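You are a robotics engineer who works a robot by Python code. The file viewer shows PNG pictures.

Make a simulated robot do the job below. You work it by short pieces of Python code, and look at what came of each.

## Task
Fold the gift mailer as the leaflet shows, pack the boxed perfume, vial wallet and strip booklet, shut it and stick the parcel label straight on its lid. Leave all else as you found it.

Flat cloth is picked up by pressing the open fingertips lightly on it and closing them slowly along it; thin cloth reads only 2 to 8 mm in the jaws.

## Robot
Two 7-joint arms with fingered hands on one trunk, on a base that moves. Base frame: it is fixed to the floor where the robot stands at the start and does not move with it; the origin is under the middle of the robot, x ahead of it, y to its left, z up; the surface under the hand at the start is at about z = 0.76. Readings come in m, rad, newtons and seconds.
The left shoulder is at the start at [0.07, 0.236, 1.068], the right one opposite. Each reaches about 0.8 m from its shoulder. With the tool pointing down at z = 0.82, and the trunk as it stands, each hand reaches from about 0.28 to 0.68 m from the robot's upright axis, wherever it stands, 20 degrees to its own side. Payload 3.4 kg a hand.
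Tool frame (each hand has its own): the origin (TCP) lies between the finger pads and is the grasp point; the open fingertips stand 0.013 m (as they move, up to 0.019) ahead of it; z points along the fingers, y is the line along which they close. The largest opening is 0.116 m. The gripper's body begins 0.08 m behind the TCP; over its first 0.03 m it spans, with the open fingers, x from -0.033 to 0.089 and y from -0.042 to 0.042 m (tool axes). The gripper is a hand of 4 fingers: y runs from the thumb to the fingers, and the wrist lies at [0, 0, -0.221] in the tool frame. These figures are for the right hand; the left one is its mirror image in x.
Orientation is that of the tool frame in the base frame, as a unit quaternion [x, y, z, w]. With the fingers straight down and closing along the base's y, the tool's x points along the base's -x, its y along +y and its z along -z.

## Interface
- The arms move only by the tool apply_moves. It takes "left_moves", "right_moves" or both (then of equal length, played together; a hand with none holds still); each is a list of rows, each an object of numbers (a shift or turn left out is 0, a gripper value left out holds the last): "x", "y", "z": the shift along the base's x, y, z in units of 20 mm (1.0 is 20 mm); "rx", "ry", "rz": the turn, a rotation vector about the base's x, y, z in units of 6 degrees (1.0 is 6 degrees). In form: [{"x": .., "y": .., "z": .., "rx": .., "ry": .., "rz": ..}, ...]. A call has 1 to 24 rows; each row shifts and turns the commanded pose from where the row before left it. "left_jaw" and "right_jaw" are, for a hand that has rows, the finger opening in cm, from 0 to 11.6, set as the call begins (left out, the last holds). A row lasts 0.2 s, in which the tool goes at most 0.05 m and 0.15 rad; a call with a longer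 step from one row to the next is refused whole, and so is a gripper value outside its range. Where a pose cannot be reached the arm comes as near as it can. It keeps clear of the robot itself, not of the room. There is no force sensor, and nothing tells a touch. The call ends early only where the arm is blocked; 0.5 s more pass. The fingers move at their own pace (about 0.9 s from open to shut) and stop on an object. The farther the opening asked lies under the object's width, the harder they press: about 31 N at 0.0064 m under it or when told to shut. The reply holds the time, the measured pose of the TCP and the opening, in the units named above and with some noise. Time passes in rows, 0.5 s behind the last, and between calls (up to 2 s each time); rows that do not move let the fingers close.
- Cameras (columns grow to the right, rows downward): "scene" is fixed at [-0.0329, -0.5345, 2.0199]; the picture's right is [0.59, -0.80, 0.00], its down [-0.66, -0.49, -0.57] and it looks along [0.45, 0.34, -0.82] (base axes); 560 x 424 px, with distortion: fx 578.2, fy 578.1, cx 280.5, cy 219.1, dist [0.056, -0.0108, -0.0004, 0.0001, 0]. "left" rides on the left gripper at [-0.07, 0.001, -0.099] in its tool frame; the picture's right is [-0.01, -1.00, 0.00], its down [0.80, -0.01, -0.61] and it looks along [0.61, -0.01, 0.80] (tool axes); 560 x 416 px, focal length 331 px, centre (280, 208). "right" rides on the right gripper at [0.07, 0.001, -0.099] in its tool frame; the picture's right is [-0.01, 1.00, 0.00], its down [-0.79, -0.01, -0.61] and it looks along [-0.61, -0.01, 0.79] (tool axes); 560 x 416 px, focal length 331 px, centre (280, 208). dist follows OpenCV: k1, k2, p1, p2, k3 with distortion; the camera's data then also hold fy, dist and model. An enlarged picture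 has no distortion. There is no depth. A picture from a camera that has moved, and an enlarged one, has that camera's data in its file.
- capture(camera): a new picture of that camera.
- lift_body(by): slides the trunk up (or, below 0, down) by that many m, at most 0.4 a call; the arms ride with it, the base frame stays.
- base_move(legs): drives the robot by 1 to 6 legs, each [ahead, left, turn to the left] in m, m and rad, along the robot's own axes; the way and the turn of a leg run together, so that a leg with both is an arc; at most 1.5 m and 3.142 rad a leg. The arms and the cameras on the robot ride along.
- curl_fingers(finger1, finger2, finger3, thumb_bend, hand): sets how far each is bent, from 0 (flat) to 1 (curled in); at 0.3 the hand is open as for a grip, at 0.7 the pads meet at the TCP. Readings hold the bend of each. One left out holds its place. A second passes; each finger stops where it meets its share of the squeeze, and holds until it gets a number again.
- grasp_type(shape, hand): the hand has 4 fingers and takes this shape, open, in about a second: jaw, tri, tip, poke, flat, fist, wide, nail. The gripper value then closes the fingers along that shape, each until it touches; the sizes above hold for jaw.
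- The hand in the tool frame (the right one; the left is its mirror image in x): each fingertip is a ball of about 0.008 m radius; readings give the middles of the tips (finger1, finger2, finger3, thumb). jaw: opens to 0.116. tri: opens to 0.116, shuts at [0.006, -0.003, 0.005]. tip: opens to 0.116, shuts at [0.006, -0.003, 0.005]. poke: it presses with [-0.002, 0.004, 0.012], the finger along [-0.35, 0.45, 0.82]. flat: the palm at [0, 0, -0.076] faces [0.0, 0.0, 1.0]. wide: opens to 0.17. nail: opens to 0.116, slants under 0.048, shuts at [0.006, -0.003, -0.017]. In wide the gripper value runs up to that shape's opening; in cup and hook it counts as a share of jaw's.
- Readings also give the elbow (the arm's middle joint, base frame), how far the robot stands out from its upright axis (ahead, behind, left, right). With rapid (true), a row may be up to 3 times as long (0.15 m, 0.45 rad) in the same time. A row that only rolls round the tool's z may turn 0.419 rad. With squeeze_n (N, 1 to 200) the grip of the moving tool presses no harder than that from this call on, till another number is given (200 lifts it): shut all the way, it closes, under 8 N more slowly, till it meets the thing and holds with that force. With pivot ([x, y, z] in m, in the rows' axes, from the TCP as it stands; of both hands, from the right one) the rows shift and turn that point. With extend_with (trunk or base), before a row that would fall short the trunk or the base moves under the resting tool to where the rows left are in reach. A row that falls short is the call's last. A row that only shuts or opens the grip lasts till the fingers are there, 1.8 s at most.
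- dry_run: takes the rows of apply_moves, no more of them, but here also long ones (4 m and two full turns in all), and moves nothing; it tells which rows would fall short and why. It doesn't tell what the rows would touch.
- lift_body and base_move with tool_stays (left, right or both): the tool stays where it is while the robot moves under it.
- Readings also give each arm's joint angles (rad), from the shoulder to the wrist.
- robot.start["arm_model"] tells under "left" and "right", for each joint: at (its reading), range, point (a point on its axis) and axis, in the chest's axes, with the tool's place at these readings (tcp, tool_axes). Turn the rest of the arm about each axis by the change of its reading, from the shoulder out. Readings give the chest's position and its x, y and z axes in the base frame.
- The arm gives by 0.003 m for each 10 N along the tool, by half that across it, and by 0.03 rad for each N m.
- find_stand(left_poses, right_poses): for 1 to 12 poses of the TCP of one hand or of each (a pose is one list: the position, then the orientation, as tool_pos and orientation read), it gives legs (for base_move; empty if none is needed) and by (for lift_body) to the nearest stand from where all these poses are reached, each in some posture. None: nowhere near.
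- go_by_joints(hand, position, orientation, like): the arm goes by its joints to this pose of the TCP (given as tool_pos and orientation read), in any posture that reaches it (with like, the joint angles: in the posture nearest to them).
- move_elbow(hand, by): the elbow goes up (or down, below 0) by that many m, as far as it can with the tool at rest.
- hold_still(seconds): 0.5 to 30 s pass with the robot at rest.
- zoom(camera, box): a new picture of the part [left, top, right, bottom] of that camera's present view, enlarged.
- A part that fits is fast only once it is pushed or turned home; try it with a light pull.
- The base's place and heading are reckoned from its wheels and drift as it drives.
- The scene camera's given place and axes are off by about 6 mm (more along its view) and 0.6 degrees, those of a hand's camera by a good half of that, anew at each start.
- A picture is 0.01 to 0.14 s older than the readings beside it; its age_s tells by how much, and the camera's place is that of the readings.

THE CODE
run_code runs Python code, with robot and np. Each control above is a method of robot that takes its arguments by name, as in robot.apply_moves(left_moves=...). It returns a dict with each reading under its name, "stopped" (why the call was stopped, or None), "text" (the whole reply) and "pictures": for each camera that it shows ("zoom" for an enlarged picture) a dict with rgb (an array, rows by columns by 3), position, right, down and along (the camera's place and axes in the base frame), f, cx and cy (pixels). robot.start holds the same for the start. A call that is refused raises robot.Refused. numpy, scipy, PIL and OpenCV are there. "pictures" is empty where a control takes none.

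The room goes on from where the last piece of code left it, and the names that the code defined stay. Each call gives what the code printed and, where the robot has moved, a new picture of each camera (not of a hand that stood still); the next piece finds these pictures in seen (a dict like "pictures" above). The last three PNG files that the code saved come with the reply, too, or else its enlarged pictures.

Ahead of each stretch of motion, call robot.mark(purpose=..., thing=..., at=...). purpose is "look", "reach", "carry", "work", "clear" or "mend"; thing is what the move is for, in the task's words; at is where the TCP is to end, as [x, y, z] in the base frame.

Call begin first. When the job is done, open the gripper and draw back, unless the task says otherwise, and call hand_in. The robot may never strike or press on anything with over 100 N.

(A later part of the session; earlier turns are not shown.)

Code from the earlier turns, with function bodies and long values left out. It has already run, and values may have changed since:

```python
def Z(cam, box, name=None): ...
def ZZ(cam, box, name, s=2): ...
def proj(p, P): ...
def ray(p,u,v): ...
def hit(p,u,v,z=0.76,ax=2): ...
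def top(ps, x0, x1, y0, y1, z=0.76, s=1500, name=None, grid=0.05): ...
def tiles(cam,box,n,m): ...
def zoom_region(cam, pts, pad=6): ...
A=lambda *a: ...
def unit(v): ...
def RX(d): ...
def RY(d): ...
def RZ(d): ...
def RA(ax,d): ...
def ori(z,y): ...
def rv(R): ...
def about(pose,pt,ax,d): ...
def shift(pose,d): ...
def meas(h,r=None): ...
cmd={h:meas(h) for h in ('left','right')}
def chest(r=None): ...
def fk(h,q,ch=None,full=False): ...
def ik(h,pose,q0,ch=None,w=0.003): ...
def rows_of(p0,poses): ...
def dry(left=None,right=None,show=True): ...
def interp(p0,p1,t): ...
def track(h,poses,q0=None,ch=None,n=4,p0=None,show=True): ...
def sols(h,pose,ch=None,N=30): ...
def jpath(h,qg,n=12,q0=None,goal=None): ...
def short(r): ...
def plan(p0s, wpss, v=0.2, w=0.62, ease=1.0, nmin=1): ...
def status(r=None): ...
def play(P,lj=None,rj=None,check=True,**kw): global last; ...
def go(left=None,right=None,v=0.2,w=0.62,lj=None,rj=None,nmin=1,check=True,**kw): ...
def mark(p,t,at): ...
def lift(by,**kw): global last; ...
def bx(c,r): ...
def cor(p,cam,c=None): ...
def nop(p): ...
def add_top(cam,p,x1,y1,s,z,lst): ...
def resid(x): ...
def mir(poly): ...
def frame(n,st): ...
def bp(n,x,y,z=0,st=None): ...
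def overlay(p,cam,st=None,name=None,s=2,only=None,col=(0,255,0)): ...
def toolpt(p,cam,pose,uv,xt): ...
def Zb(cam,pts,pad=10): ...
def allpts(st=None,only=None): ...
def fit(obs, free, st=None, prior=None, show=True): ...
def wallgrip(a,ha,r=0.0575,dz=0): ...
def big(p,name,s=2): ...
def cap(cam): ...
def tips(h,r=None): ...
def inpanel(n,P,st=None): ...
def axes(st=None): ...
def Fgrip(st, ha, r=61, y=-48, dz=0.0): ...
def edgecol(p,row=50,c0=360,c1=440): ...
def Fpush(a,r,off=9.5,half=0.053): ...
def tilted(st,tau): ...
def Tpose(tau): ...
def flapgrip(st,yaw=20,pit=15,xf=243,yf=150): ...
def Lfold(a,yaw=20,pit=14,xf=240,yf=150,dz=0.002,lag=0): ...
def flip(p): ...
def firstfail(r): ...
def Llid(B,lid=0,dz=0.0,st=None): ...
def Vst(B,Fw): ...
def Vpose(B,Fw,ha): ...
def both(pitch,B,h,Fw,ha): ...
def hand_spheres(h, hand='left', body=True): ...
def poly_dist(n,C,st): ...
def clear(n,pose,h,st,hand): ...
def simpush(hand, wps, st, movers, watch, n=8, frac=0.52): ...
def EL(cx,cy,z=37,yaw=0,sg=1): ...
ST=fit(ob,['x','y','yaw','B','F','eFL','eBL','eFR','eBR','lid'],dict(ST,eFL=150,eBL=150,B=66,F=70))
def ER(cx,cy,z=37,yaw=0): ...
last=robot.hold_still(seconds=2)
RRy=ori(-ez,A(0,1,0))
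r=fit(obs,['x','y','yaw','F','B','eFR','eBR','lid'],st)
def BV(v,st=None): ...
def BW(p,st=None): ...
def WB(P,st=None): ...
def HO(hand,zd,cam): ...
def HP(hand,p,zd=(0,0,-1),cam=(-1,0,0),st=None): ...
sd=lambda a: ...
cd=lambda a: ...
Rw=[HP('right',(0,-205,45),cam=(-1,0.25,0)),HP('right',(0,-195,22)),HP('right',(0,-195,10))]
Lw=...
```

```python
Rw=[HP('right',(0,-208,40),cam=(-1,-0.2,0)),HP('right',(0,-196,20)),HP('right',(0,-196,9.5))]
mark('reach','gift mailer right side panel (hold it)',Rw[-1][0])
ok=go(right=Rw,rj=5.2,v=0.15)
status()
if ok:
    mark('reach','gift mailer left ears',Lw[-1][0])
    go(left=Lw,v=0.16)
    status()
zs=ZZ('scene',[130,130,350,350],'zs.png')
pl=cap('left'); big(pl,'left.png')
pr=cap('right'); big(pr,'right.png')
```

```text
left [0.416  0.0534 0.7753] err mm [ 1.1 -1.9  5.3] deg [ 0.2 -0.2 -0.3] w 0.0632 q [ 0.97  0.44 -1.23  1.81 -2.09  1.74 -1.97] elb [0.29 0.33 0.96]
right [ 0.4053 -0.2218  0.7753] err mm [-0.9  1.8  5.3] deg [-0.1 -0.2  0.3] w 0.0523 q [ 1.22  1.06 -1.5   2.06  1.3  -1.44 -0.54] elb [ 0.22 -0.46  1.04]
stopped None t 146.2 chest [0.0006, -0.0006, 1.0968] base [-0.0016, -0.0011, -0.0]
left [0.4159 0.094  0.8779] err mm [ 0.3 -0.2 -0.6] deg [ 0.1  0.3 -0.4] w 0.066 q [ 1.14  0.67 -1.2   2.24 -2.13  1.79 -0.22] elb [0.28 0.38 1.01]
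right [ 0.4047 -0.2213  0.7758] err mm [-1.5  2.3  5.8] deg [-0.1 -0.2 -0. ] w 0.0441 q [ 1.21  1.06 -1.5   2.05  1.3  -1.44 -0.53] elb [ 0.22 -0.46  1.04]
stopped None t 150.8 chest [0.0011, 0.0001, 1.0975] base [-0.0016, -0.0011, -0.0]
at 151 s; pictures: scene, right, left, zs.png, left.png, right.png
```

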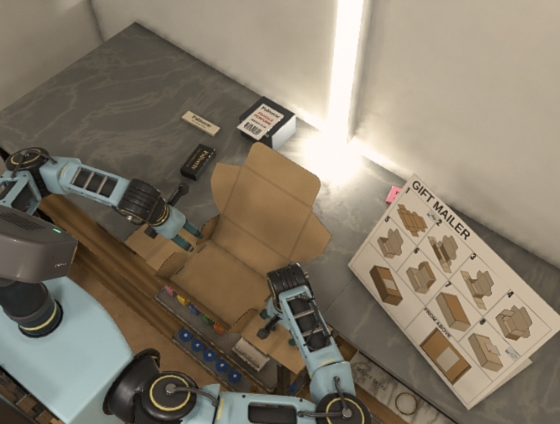

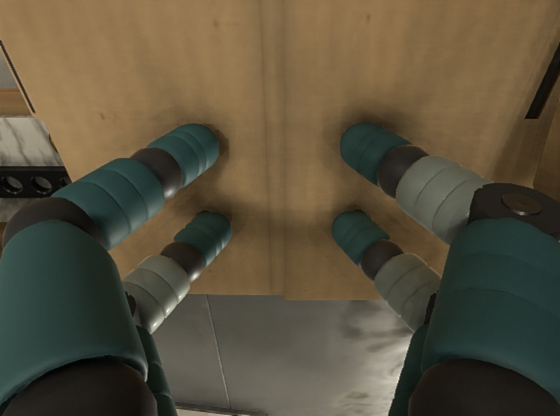

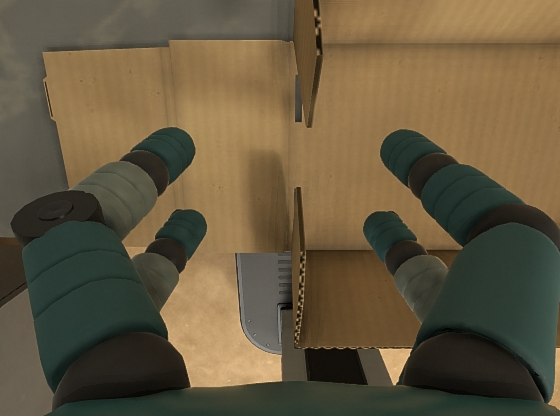

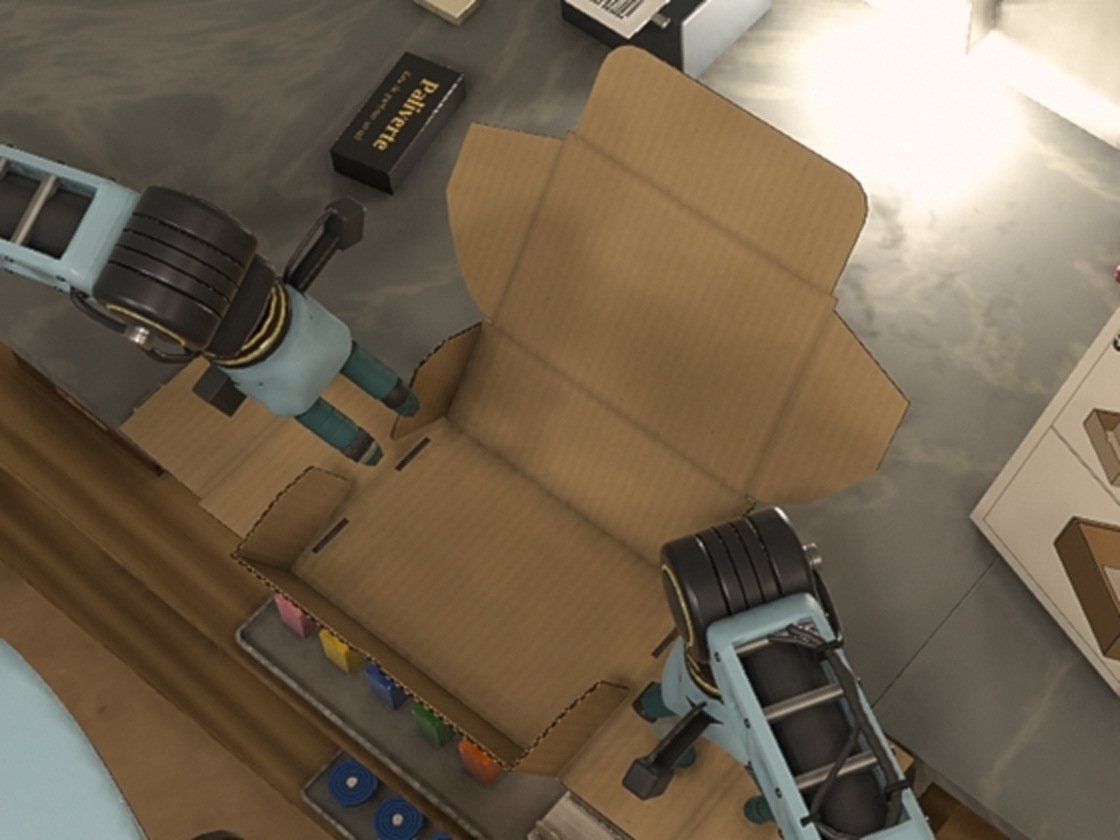

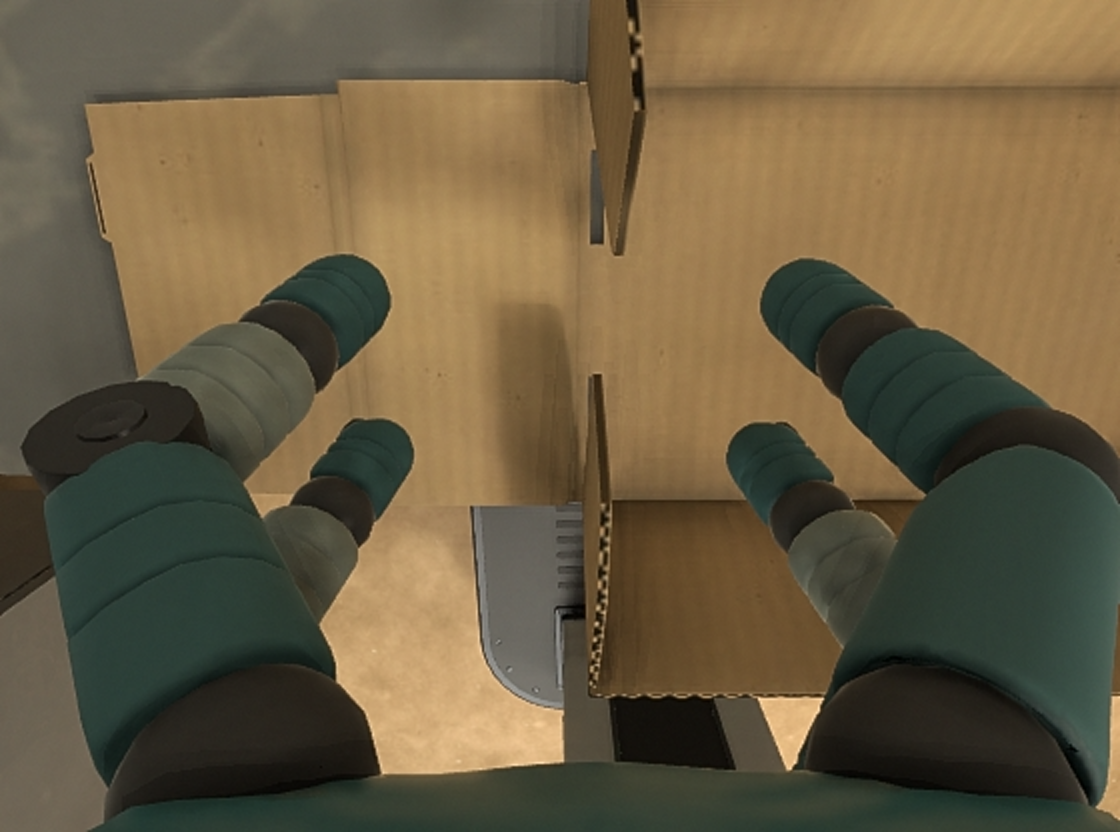

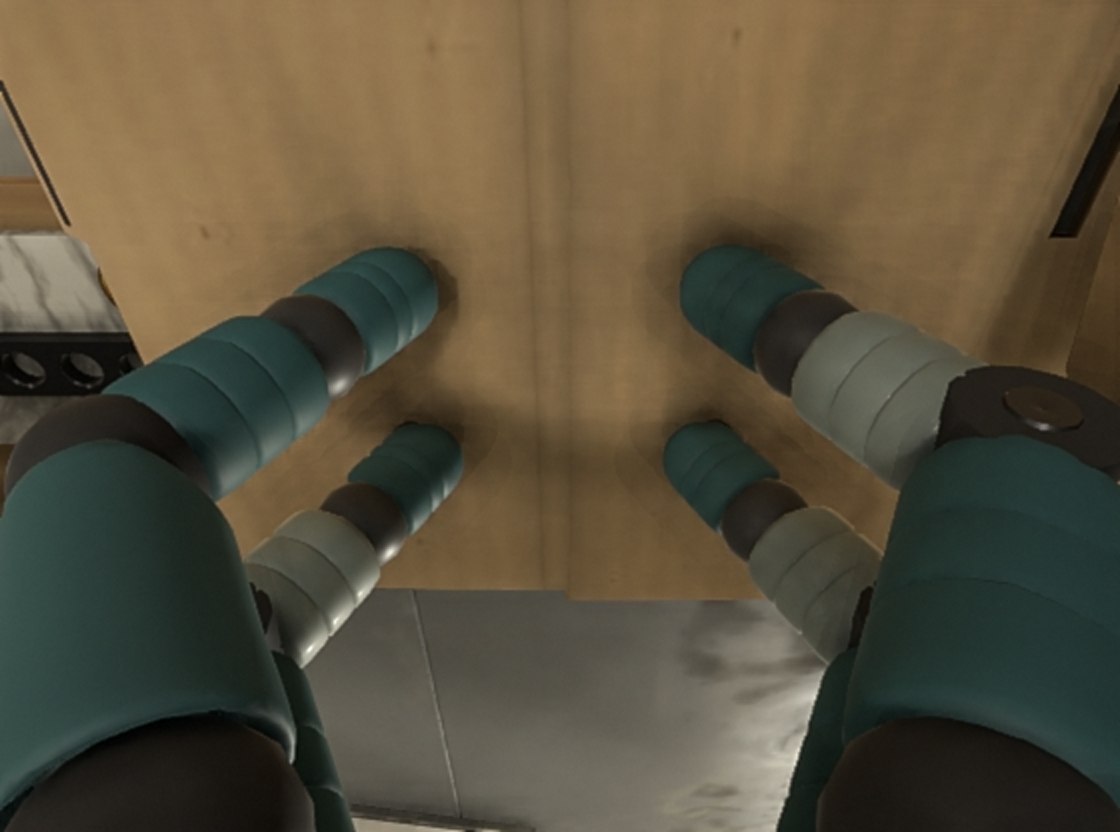

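```python
st=dict(ST); st.update(F=66,B=56,eFL=90,eBL=92)
obs=[(zs,'scene',2,[(232,555,'F',-153.4,113.3),(508,770,'F',-153.4,-113.3),(754,505,'B',154.1,-113.3),(909,403,'dR',269,-174.9),(877,470,'dR',218.5,-174.9),(470,123,'dL',269,174.9),(836,297,'lid',301,-100.8),(199,503,'oL',-76,195.5),(121,427,'iL',-69,278.2),(629,687,'eFR',-80,-182),(603,681,'eFR',-135.7,-183.5),(558,776,'base',-75,-115.5),(311,467,'eFL',-135.7,183.5),(349,477,'eFL',-80,182),(483,322,'B',154.1,113.3),(392,437,'eBL',80,182)]),
(pl,'left',2,[(86,103,'iL',69,278.2),(338,80,'oL',76,195.5),(586,84,'base',75,115.5),(620,254,'eBL',80,182),(597,375,'eFL',-80,182),(595,697,'F',-153.4,113.3),(597,244,'base',24.2,110),(605,503,'eFL',-135.7,183.5),(640,108,'eBL',135.7,183.5)])]
r=fit(obs,['x','y','yaw','F','B','eFR','eFL','eBL','lid'],st)
ST.update(r)
overlay(pl,'left',ST,'ov.png'); overlay(zs,'scene',ST,'ov2.png')
```

```text
{'x': (0.4105, 0.0005), 'y': (-0.0277, 0.0004), 'yaw': (-1.6, 0.1), 'F': (64.8, 0.6), 'B': (53.3, 0.7), 'eFR': (82.3, 1.0), 'eFL': (90.8, 0.7), 'eBL': (95.1, 0.7), 'lid': (0.2, 1.3)}
res mm [0.5 1.6 1.5 0.8 1.2 1.6 3.2 0.7 2.5 2.2 1.3 1.2 1.1 3.7 2.7 0.7 0.8 0.8 1.1 0.7 0.6 0.4 0.8 1.3 0.6]
at 151 s; pictures: ov.png, ov2.png
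```

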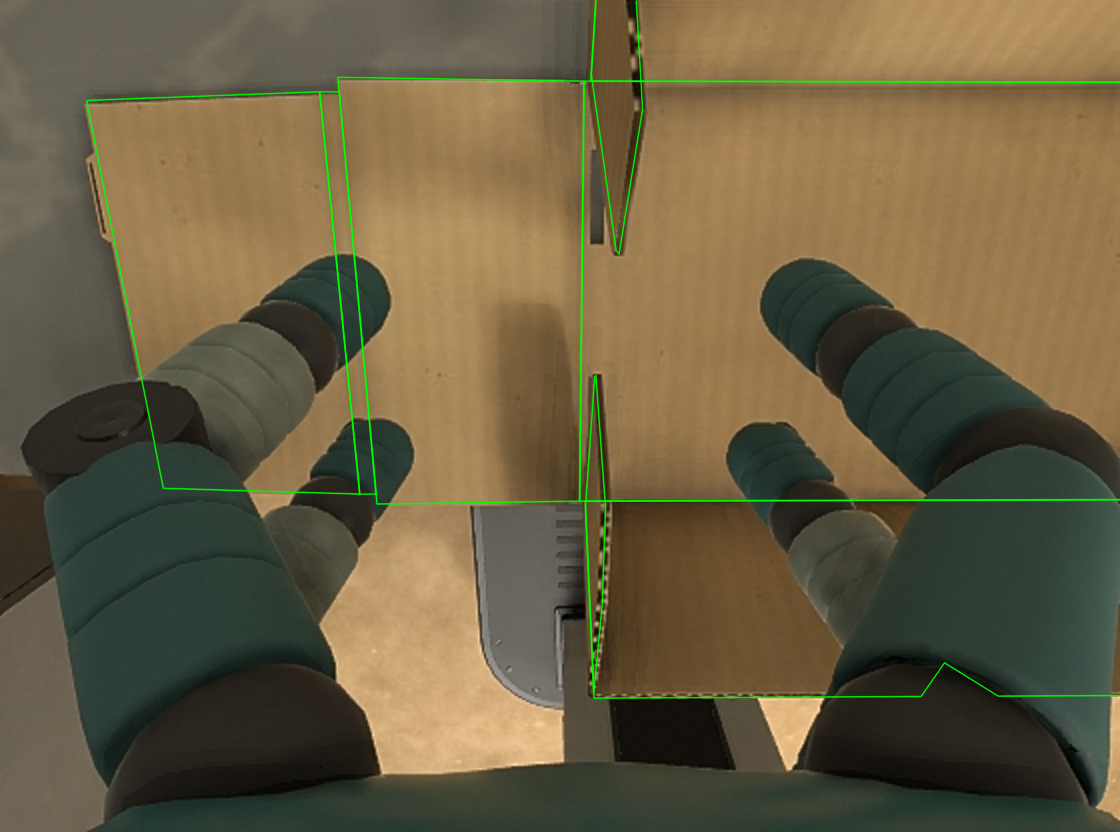

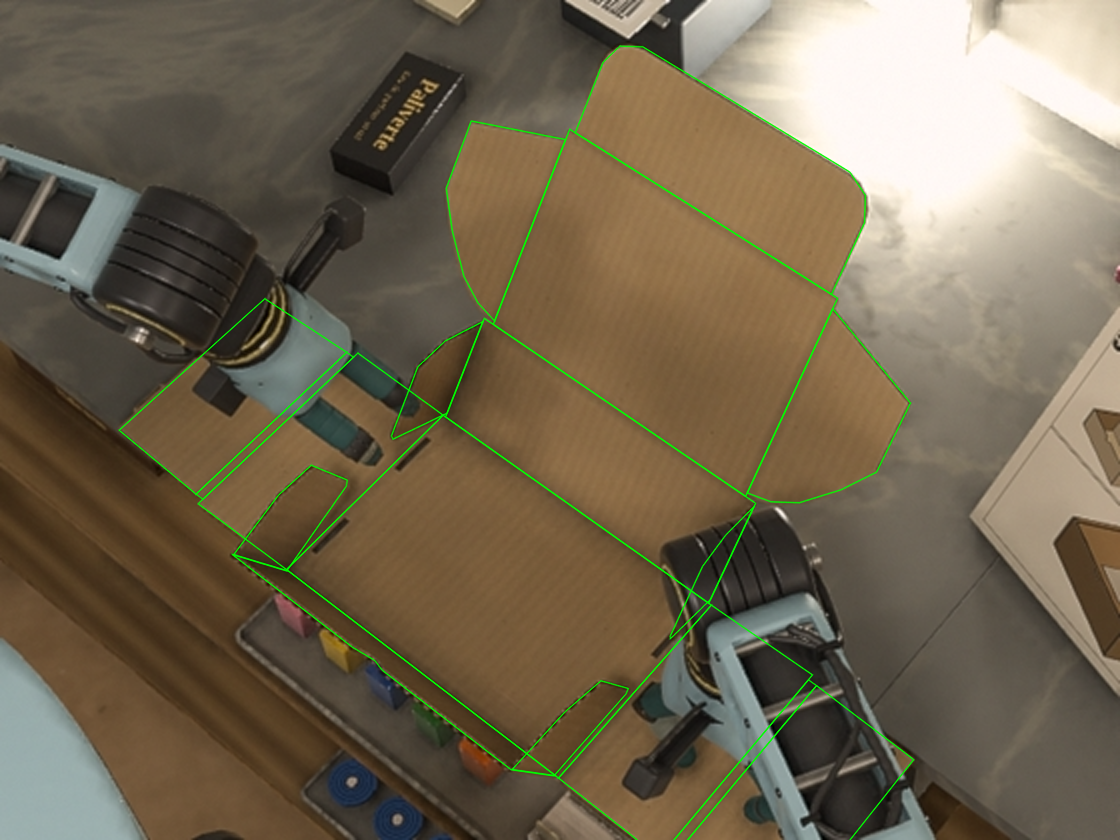

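```python
def earpose(side,delta,d,h,y,t=None,pad=0,lean=0,st=None):
    # left-hand pose on a left ear; (d,h): pad-centre point on the ear; pad=+1 far pair, -1 near pair, 0 middle
    sg=-1 if side=='F' else 1
    P=np.array([sg*(75-(d*cd(delta)-h*sd(delta))),y,d*sd(delta)+h*cd(delta)])
    if t is None: t=-sg*delta
    return padpose(P,t,pad,lean,st)
def padpose(P,t,pad,lean=0,st=None):
    z=np.array([sd(t),0,-cd(t)]); c=np.array([cd(t),0,sd(t)])
    z=RX(lean)@z; c=RX(lean)@c
    return HP('left',np.array(P)-5*z-19*pad*c,z,c,st)
d0=90-ST['F']
g0=earpose('F',d0,41,38,112.8)
print(WB(g0[0]))
pre=[shift(g0,BV(np.array([0.012,0,0.022]))),g0]
arc=[earpose('F',dd,41,38,112.8) for dd in np.linspace(d0,-1.0,6)[1:]]
dry(left=pre+arc)
mark('reach','gift mailer front-left ear',g0[0])
ok=go(left=pre,lj=3.0,v=0.14,squeeze_n=14)
status()
if ok:
    go(left=[g0],lj=0,nmin=2); status(); print(last['left_fingertips'])
    mark('work','gift mailer front wall up',arc[-1][0])
    go(left=arc,v=0.08,w=0.45); status()
zs=ZZ('scene',[130,130,350,350],'zs.png')
pl=cap('left'); big(pl,'left.png')
```

```text
[-56.2067 112.8     56.3632]
every row is in reach
left fingertips at the last pose, as now bent (base frame): [[0.4, 0.126, 0.798], [0.362, 0.128, 0.798], [0.36, 0.045, 0.799], [0.397, 0.043, 0.798]]
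left [0.3577 0.086  0.8159] err mm [ 0.2 -0.6 -1. ] deg [ 0.1  0.1 -0.4] w 0.0298 q [ 1.    0.7  -1.42  2.43 -2.47  1.75 -0.03] elb [0.26 0.39 0.98]
right [ 0.4047 -0.2212  0.7759] err mm [-1.5  2.4  5.9] deg [-0.1 -0.2 -0. ] w 0.0441 q [ 1.21  1.06 -1.5   2.05  1.3  -1.44 -0.53] elb [ 0.22 -0.46  1.04]
stopped None t 152.4 chest [0.0009, 0.0001, 1.0975] base [-0.0016, -0.0011, -0.0]
left [0.3573 0.0862 0.8158] err mm [-0.2 -0.4 -1.1] deg [ 0.1  0.2 -0.5] w 0.0003 q [ 1.    0.7  -1.42  2.43 -2.47  1.75 -0.03] elb [0.26 0.39 0.98]
right [ 0.4047 -0.2211  0.7759] err mm [-1.5  2.5  5.9] deg [-0.1 -0.2 -0. ] w 0.0445 q [ 1.21  1.06 -1.5   2.05  1.3  -1.44 -0.53] elb [ 0.22 -0.46  1.04]
stopped None t 154.5 chest [0.001, 0.0003, 1.0975] base [-0.0016, -0.0011, -0.0]
[[-0.0187, 0.0062, 0.0055], [0.019, 0.0068, 0.0046], [0.0191, -0.0057, 0.0037], [-0.0179, -0.0066, 0.004]]
left [0.3812 0.0848 0.8019] err mm [ 0.8 -1.2 -0.9] deg [-0.   0.3 -0.7] w 0.0002 q [ 1.03  0.6  -1.25  2.02 -1.95  1.75 -0.3 ] elb [0.28 0.37 0.98]
right [ 0.4047 -0.2211  0.7759] err mm [-1.5  2.5  5.9] deg [-0.1 -0.1 -0.1] w 0.0443 q [ 1.21  1.06 -1.5   2.05  1.3  -1.44 -0.53] elb [ 0.22 -0.46  1.04]
stopped None t 156.4 chest [0.0009, 0.0004, 1.0975] base [-0.0016, -0.0011, -0.0]
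at 156 s; pictures: scene, left, zs.png, left.png
```

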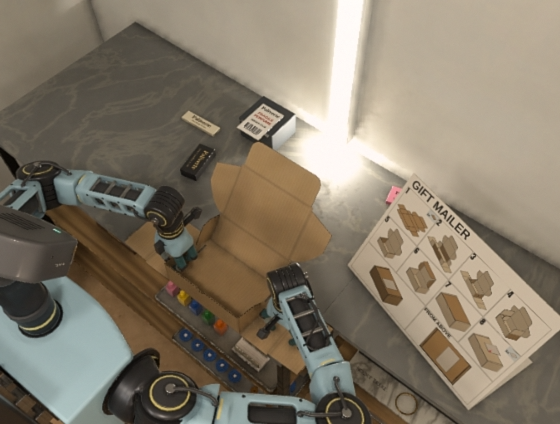

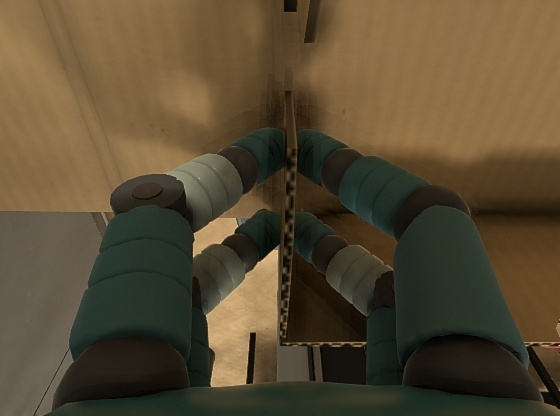

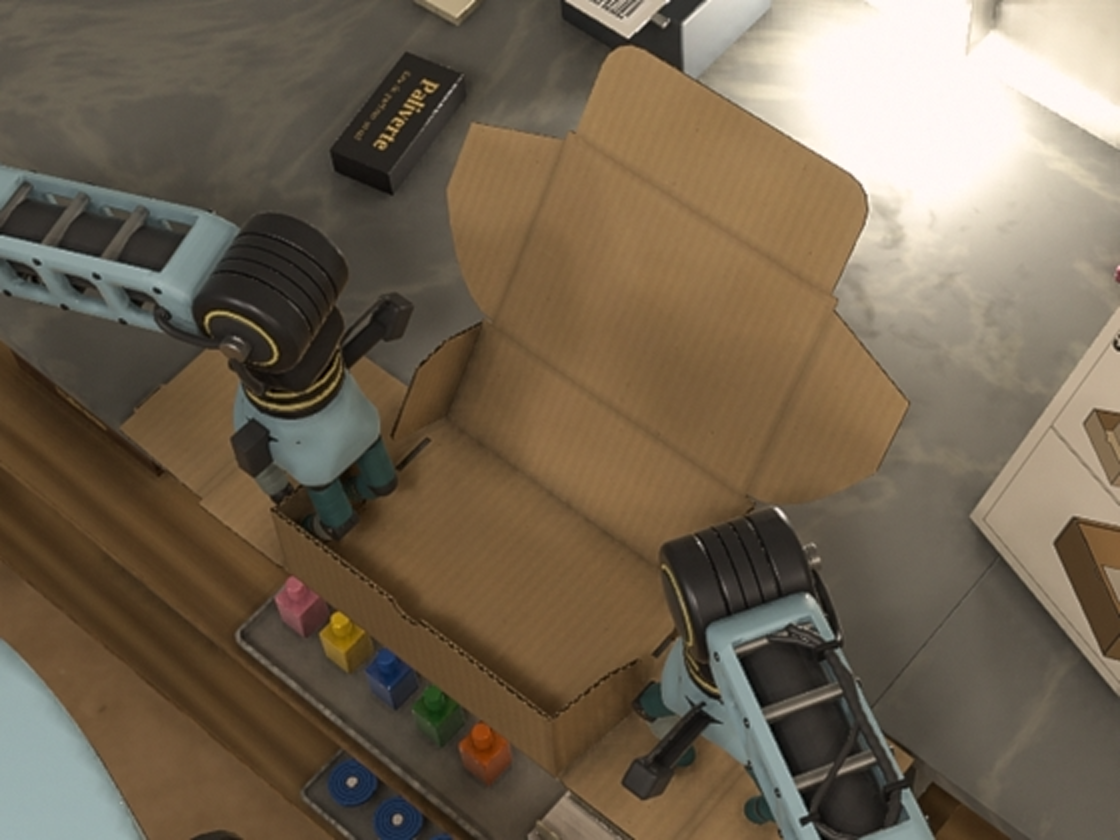

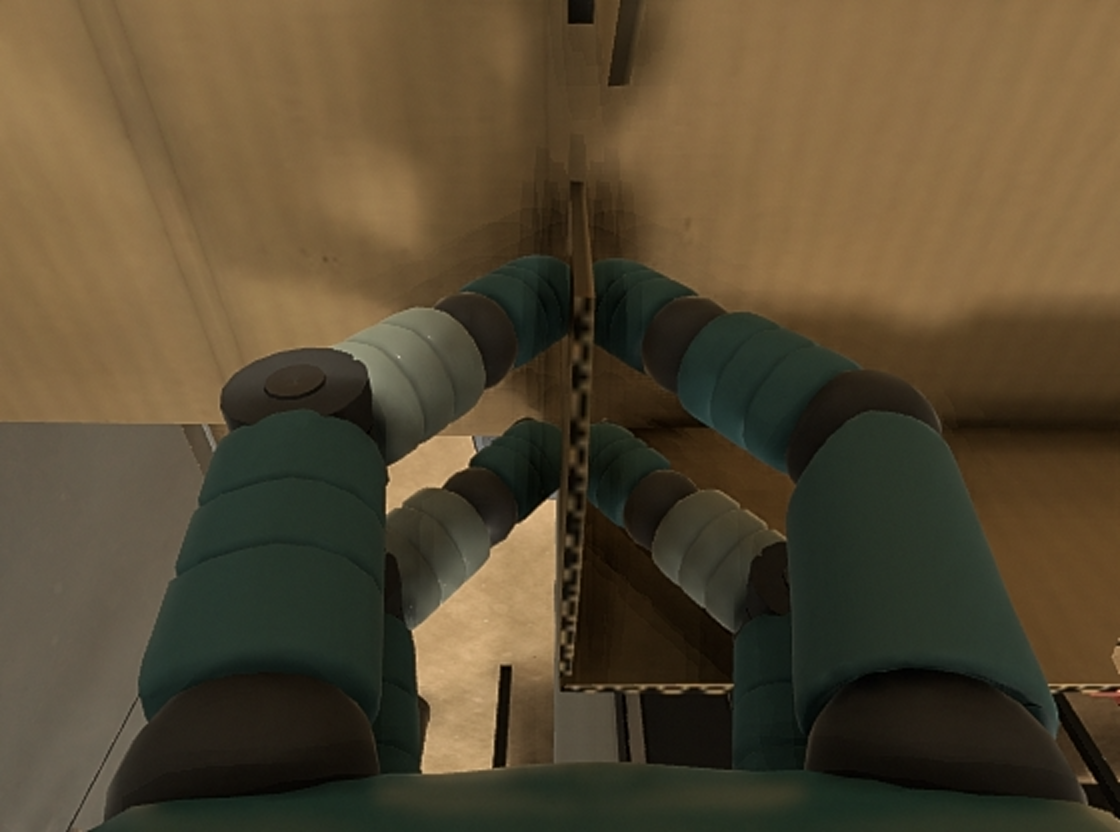

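```python
dB=90-ST['B']
g1=earpose('B',dB,57,23,109.0,t=3,pad=1)
print(WB(g1[0]))
mark('reach','gift mailer back-left ear',g1[0])
go(left=[cmd['left']],lj=3.6) if False else None
P=plan({'left':cmd['left']},{'left':[g1]},v=0.1) if False else None
go(left=[shift(cmd['left'],BV(np.array([0.002,0,0.002]))),g1],lj=3.6,v=0.08,nmin=5); status()
zs=ZZ('scene',[130,130,350,350],'zs.png')
pl=cap('left'); big(pl,'left.png')
```

```text
[ 23.8424 109.      56.5249]
left [0.4367 0.0797 0.8168] err mm [-0.7 -0.9 -0.2] deg [ 0.1  0.2 -0.4] w 0.036 q [ 1.11  0.54 -1.24  1.85 -1.98  1.73 -0.39] elb [0.3  0.35 1.  ]
right [ 0.4048 -0.2212  0.776 ] err mm [-1.4  2.4  6. ] deg [-0.1 -0.1 -0.3] w 0.0457 q [ 1.21  1.06 -1.5   2.05  1.3  -1.44 -0.53] elb [ 0.22 -0.46  1.04]
stopped None t 157.9 chest [0.0013, 0.0001, 1.0975] base [-0.0016, -0.0011, -0.0]
at 158 s; pictures: scene, left, zs.png, left.png
```

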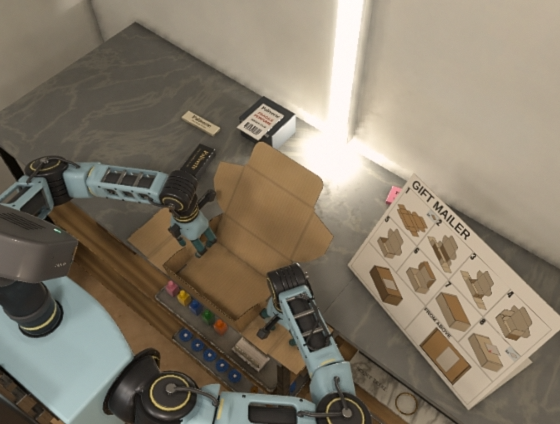

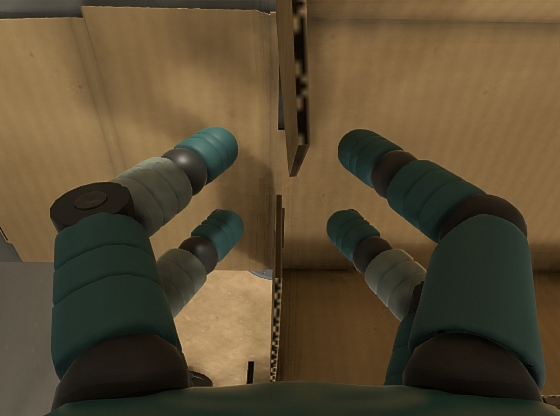

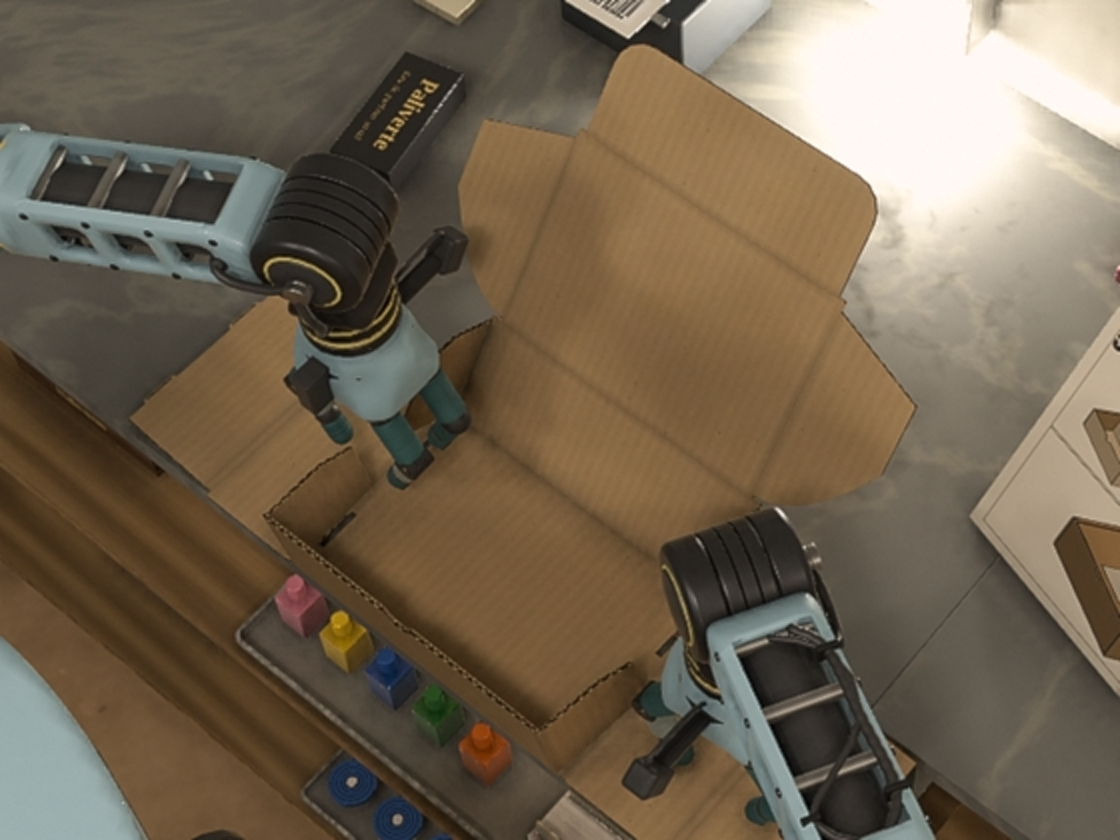

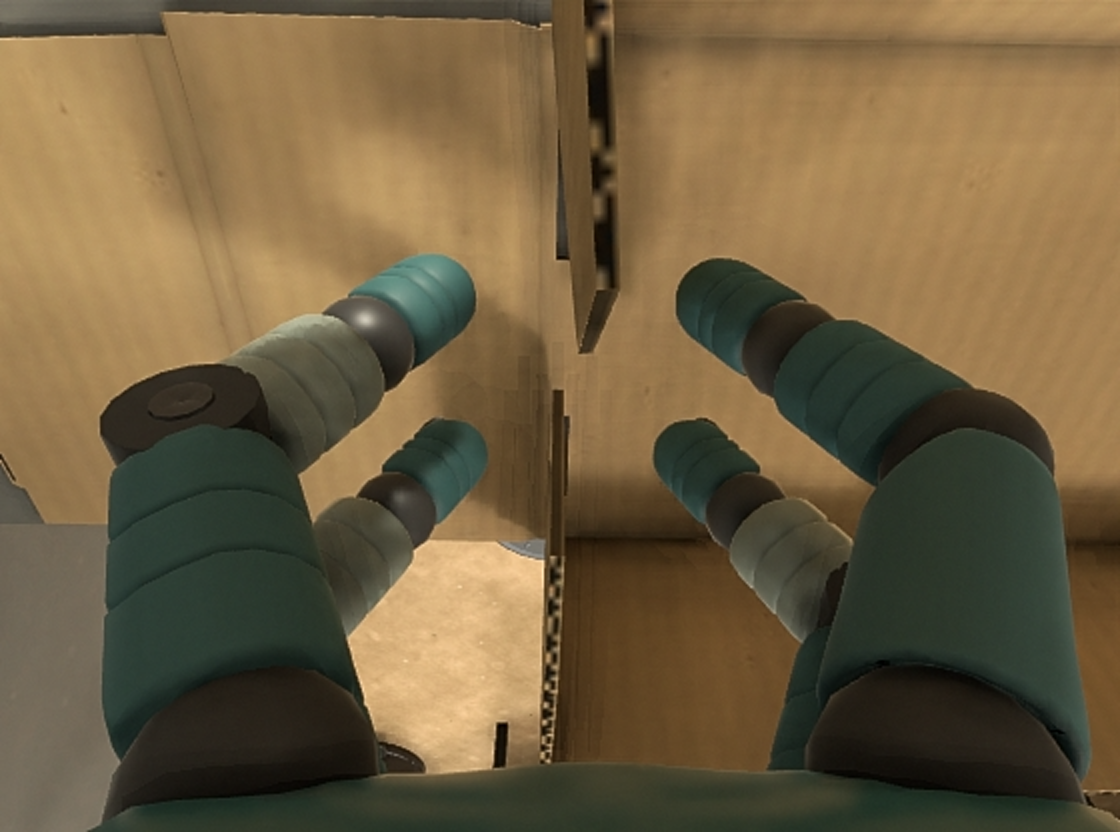

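```python
st=dict(ST); st.update(F=80,yaw=-2.8,x=0.415)
obs=[(zs,'scene',2,[(265,517,'F',-153.4,113.3),(539,732,'F',-153.4,-113.3),(761,507,'B',154.1,-113.3),(917,407,'dR',269,-174.9),(883,473,'dR',218.5,-174.9),(484,120,'dL',269,174.9),(846,299,'lid',301,-100.8),(208,497,'oL',-76,195.5),(131,419,'iL',-69,278.2),(630,662,'eFR',-135.7,-183.5),(561,775,'base',-75,-115.5),(352,447,'eFL',-135.7,183.5),(495,318,'B',154.1,113.3),(283,296,'iL',69,278.2)]),
(pl,'left',2,[(162,12,'oL',76,195.5),(540,26,'base',75,115.5),(586,353,'eBL',80,182),(559,390,'eFL',-80,182),(563,259,'base',24.2,110),(556,555,'eFL',-135.7,183.5),(607,290,'eBL',82.3,183.5)][:6])]
r=fit(obs,['x','y','yaw','F','B','eFR','eFL','eBL','lid'],st)
ST.update(r)
overlay(pl,'left',ST,'ov.png')
print(WB(meas('left')[0]))
```

```text
{'x': (0.414, 0.0005), 'y': (-0.0297, 0.0005), 'yaw': (-2.8, 0.1), 'F': (83.5, 0.6), 'B': (54.4, 1.3), 'eFR': (83.4, 1.1), 'eFL': (90.7, 0.8), 'eBL': (94.7, 1.1), 'lid': (-2.1, 2.2)}
res mm [1.4 0.3 0.6 1.1 2.1 1.4 2.6 1.  1.9 0.8 1.1 0.5 1.5 4.5 0.8 2.6 0.6 0.2 1.9 1.3]
[ 17.4139 110.3563  56.3   ]
at 158 s; pictures: ov.png
```

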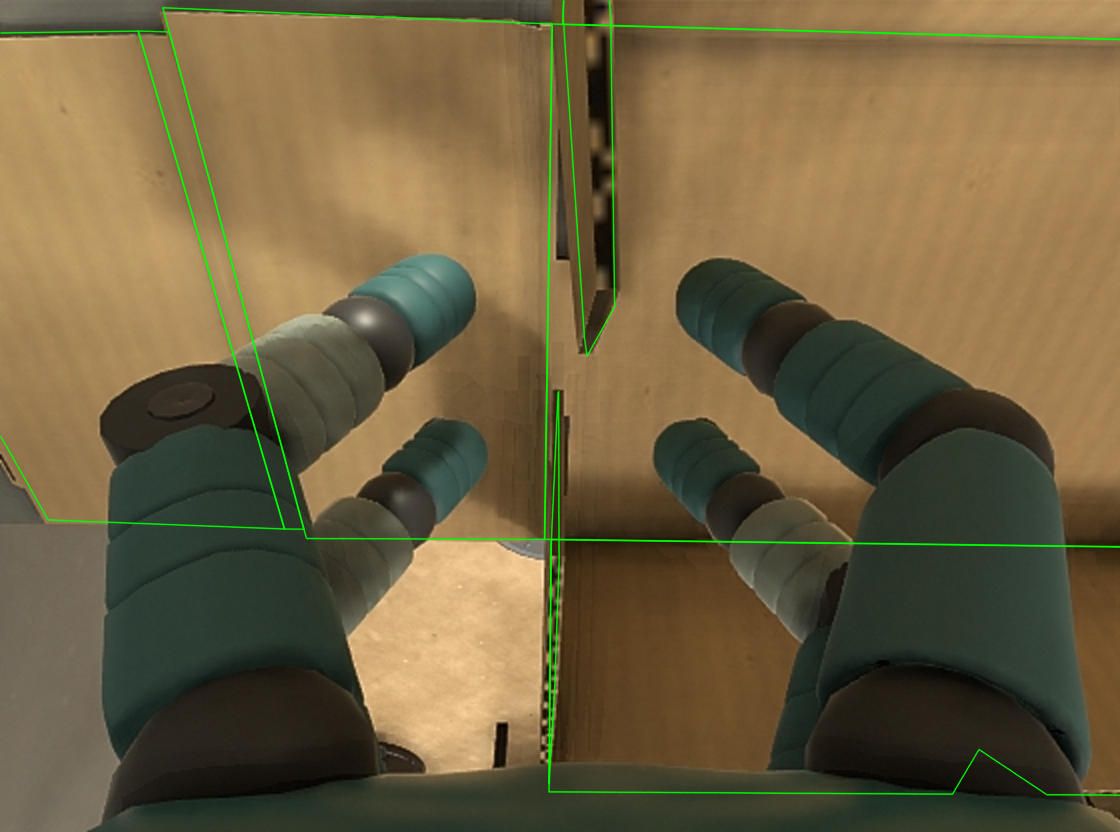

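```python
mark('reach','gift mailer back-left ear',cmd['left'][0])
last=robot.curl_fingers(finger3=0.38,hand='left'); print(last['left_fingertips'],last['left_bend'])
last=robot.curl_fingers(finger1=0.76,thumb_bend=0.76,hand='left'); print(last['left_fingertips'],last['left_bend'])
status()
pl=cap('left'); big(pl,'left.png')
dB=90-ST['B']
T=tips('left'); print([WB(t).round(1) for t in T])
Pf=WB((np.array(T[0])+np.array(T[3]))/2); rel=np.array([75-Pf[0],Pf[2]])
dd=rel[0]*cd(dB)+rel[1]*sd(dB); hh=-rel[0]*sd(dB)+rel[1]*cd(dB); print(Pf,dd,hh)
```

```text
[[-0.0186, 0.0258, 0.0049], [0.0187, 0.026, 0.0049], [0.0198, -0.0523, 0.0034], [-0.0184, -0.0261, 0.0042]] [0.58, 0.58, 0.39, 0.57]
[[-0.0191, 0.014, 0.0028], [0.0187, 0.026, 0.0049], [0.0195, -0.0544, 0.0051], [-0.0193, -0.0007, 0.0019]] [0.67, 0.58, 0.38, 0.74]
left [0.4364 0.0797 0.8167] err mm [-1.  -0.9 -0.3] deg [ 0.1  0.2 -0.4] w 0.0001 q [ 1.11  0.54 -1.24  1.86 -1.98  1.73 -0.39] elb [0.3  0.35 1.  ]
right [ 0.4048 -0.2212  0.776 ] err mm [-1.4  2.4  6. ] deg [-0.1 -0.1 -0.3] w 0.0457 q [ 1.21  1.06 -1.5   2.05  1.3  -1.44 -0.53] elb [ 0.22 -0.46  1.04]
stopped None t 160.7 chest [0.0012, 0.0001, 1.0975] base [-0.0016, -0.0011, -0.0]
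[array([ 36.2, 124.6,  54.3]), array([ -1.6, 136.1,  50.4]), array([-1.4, 55.7, 50.1]), array([ 36.5, 109.9,  55.2])]
[ 36.3212 117.2308  54.7792] 63.33822929106399 22.02450710550521
at 161 s; pictures: scene, left, left.png
```

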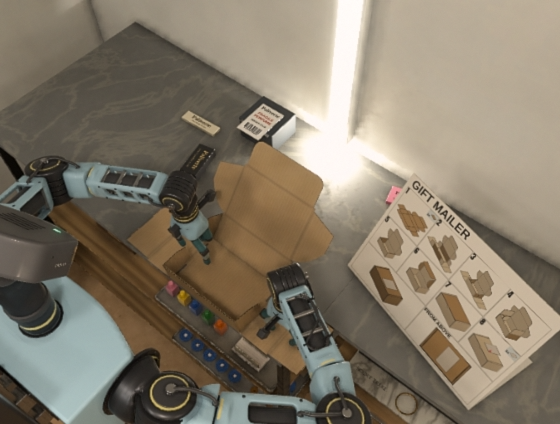

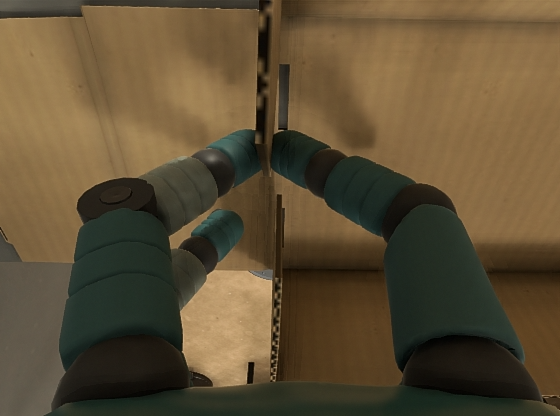

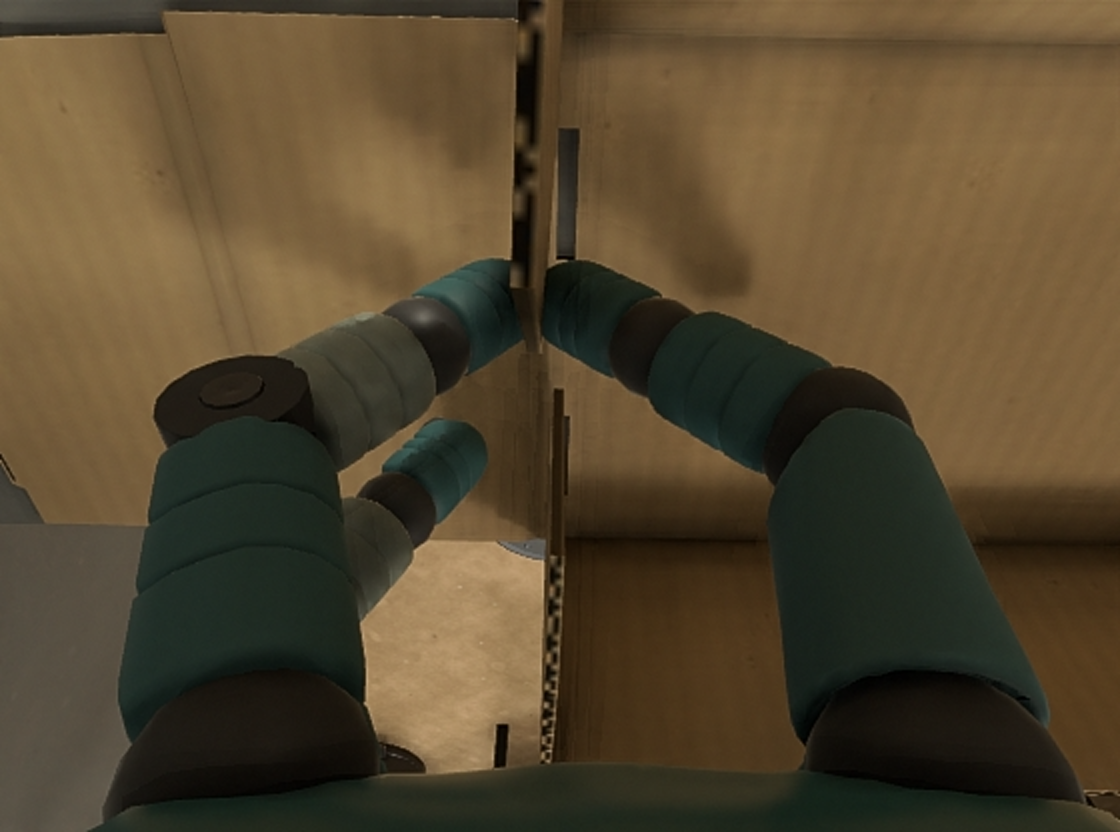

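```python
pin=(np.array(last['left_fingertips'][0])+np.array(last['left_fingertips'][3]))/2
def holdpose(delta,t,y,dz=0,rad=0):
    k=1-rad/67.0
    P=np.array([75-k*(dd*cd(delta)-hh*sd(delta)),y,k*(dd*sd(delta)+hh*cd(delta))+dz])
    R=HO('left',BV(np.array([sd(t),0,-cd(t)])),BV(np.array([cd(t),0,sd(t)])))
    return (BW(P)-R@pin,R)
W=[holdpose(dB+(4-dB)*s,3+18.7*s,117.2-7*s,rad=min(1,2*s)*0.7) for s in np.linspace(0,1,7)[1:]]
W.append(holdpose(4,21.7,110.2,dz=-4,rad=0.7))
print([WB(w[0]).round(1) for w in W])
mark('work','gift mailer back wall up',W[-1][0])
go(left=W,v=0.07,w=0.45,squeeze_n=22); status(); print(last['left_fingertips'],last['left_bend'])
print([WB(t).round(1) for t in tips('left')])
zs=ZZ('scene',[130,130,350,350],'zs.png')
pl=cap('left'); big(pl,'left.png')
```

```text
[array([ 12.3, 109.4,  51.1]), array([  8. , 108.2,  45.7]), array([  4.2, 107. ,  39.9]), array([  0.7, 105.9,  34. ]), array([ -2.3, 104.7,  27.7]), array([ -4.7, 103.6,  21.2]), array([ -4.7, 103.6,  17.2])]
left [0.4154 0.0738 0.7827] err mm [ 1.1 -0.2  5. ] deg [ 0.3 -0.3 -0.3] w 0.0001 q [ 1.01  0.63 -1.41  2.15 -2.43  1.59 -0.19] elb [0.28 0.37 0.97]
right [ 0.4048 -0.2212  0.776 ] err mm [-1.4  2.4  6. ] deg [-0.1 -0.2 -0.1] w 0.0458 q [ 1.21  1.06 -1.5   2.05  1.3  -1.44 -0.53] elb [ 0.22 -0.46  1.04]
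stopped None t 162.5 chest [-0.0003, 0.0008, 1.0975] base [-0.0015, -0.0011, -0.0]
[[-0.0191, 0.014, 0.0028], [0.0194, 0.0259, 0.0034], [0.019, -0.0554, 0.0051], [-0.0185, -0.0018, 0.001]] [0.67, 0.58, 0.38, 0.75]
[array([ 15.3, 117.3,  26.9]), array([-20.1, 129.5,  11.9]), array([-19.6,  48.2,  10. ]), array([ 13.9, 101.5,  28.2])]
at 163 s; pictures: scene, left, zs.png, left.png
```

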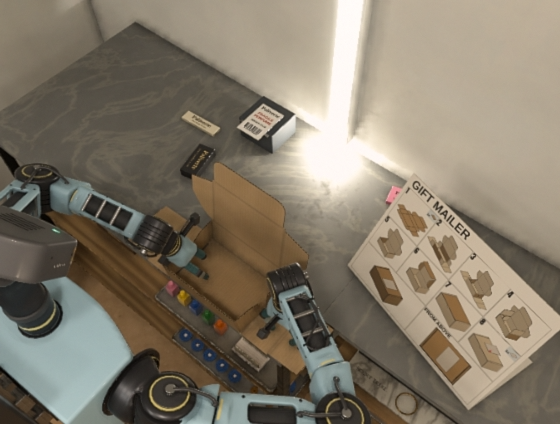

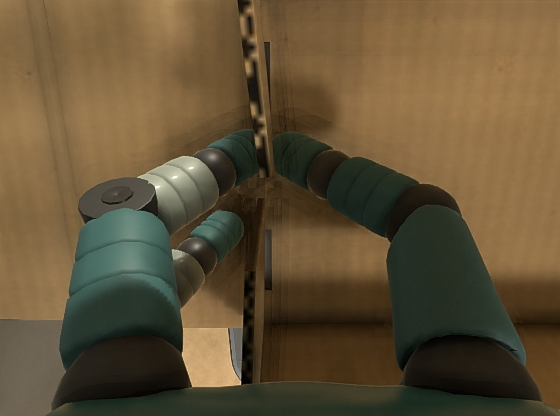

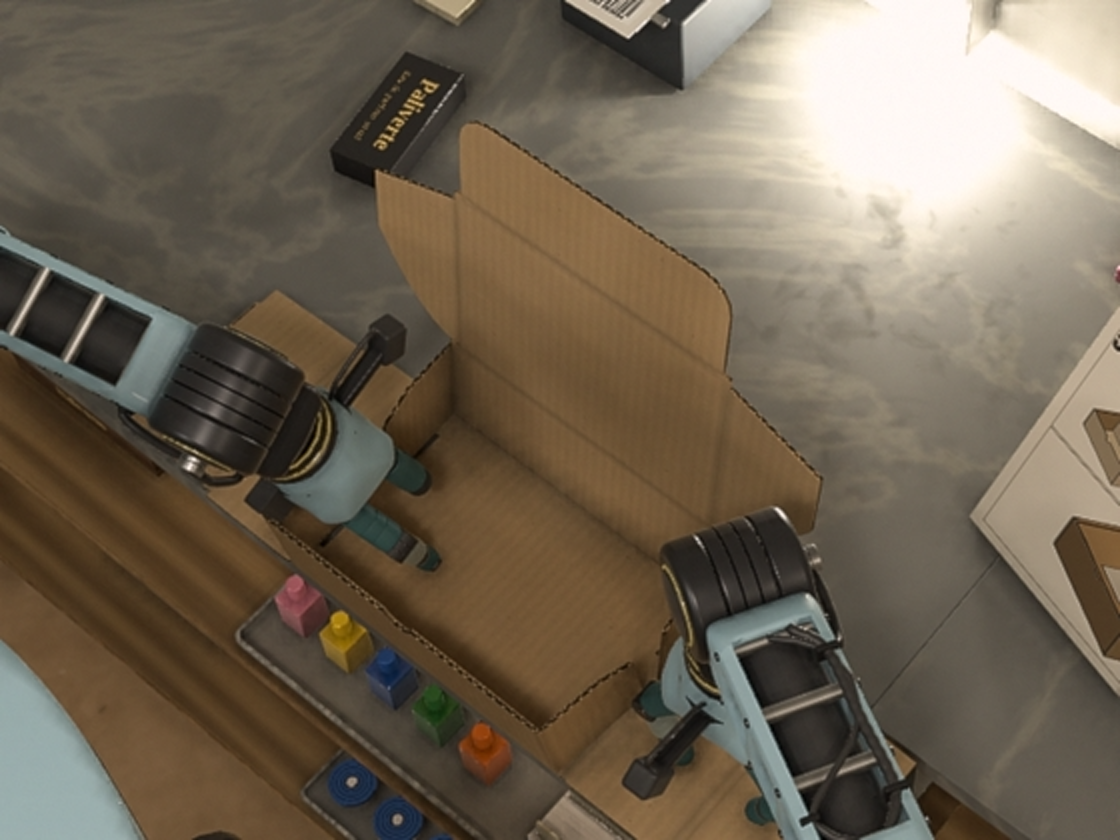

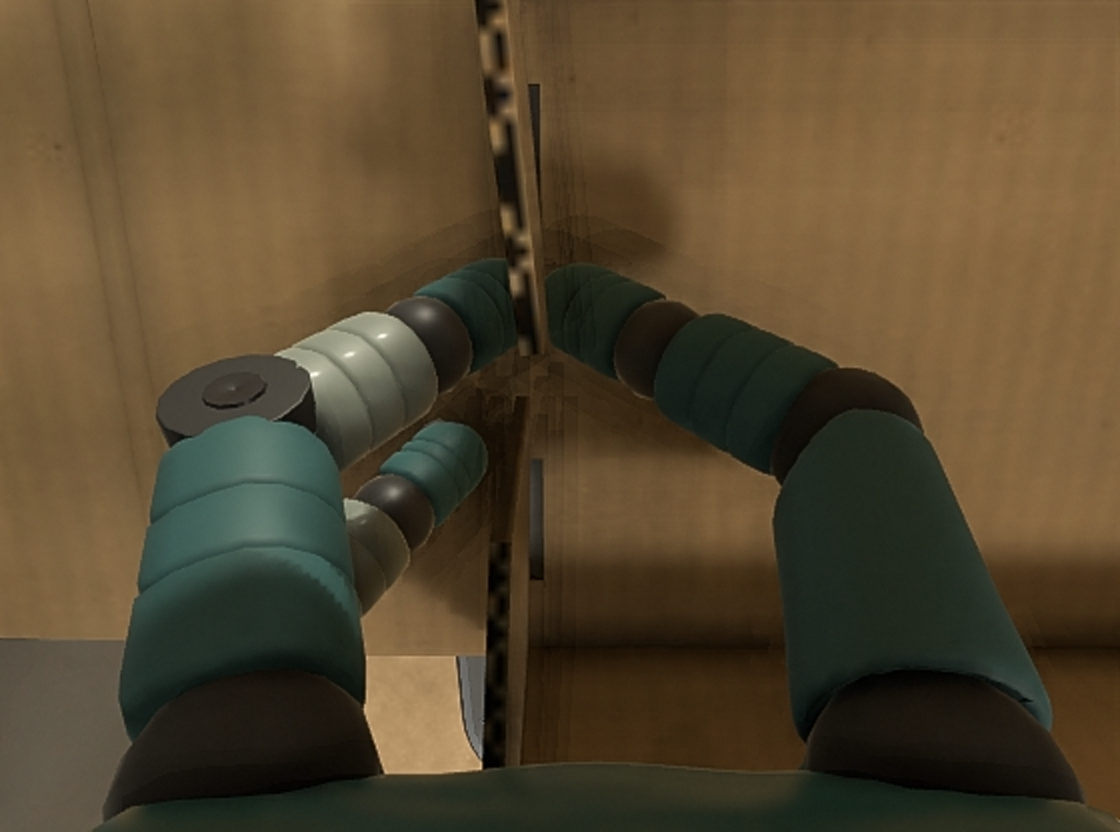

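```python
st=dict(ST); st.update(B=86,lid=0,eBR=82)
obs=[(zs,'scene',2,[(539,732,'F',-153.4,-113.3),(823,480,'dR',269,-174.9),(815,529,'dR',218.5,-174.9),(376,170,'dL',269,174.9),(728,377,'lid',301,-100.8),(630,662,'eFR',-135.7,-183.5),(561,775,'base',-75,-115.5),(450,343,'B',154.1,113.3),(277,291,'iL',69,278.2),(267,519,'F',-153.4,113.3),(455,413,'base',75,113.3)])]
r=fit(obs,['x','y','yaw','F','B','lid'],st,prior=None)
print(r)
pr=cap('right')
overlay(pr,'right',r,'ov.png'); overlay(zs,'scene',r,'ov2.png')
```

```text
{'x': (0.4148, 0.0008), 'y': (-0.0298, 0.0005), 'yaw': (-2.6, 0.2), 'F': (82.2, 0.8), 'B': (85.4, 1.2), 'lid': (-3.0, 1.9)}
res mm [0.7 0.7 1.9 0.3 1.5 0.9 0.6 0.8 1.  2.1 0.2]
{'x': 0.41478518747409443, 'y': -0.029757834258131482, 'z': 0.7605, 'yaw': -2.605623281873399, 'roll': 0, 'pitch': 0, 'F': 82.19682312684724, 'B': 85.44646383883162, 'oL': 0, 'oR': 0, 'eFL': 90.73280250091217, 'lid': -2.9547492892026477, 'dL': 0, 'dR': 0, 'eFR': 83.39601162178444, 'tuck': 0, 'eBL': 94.65078255191011, 'eBR': 82}
at 163 s; pictures: ov.png, ov2.png
```

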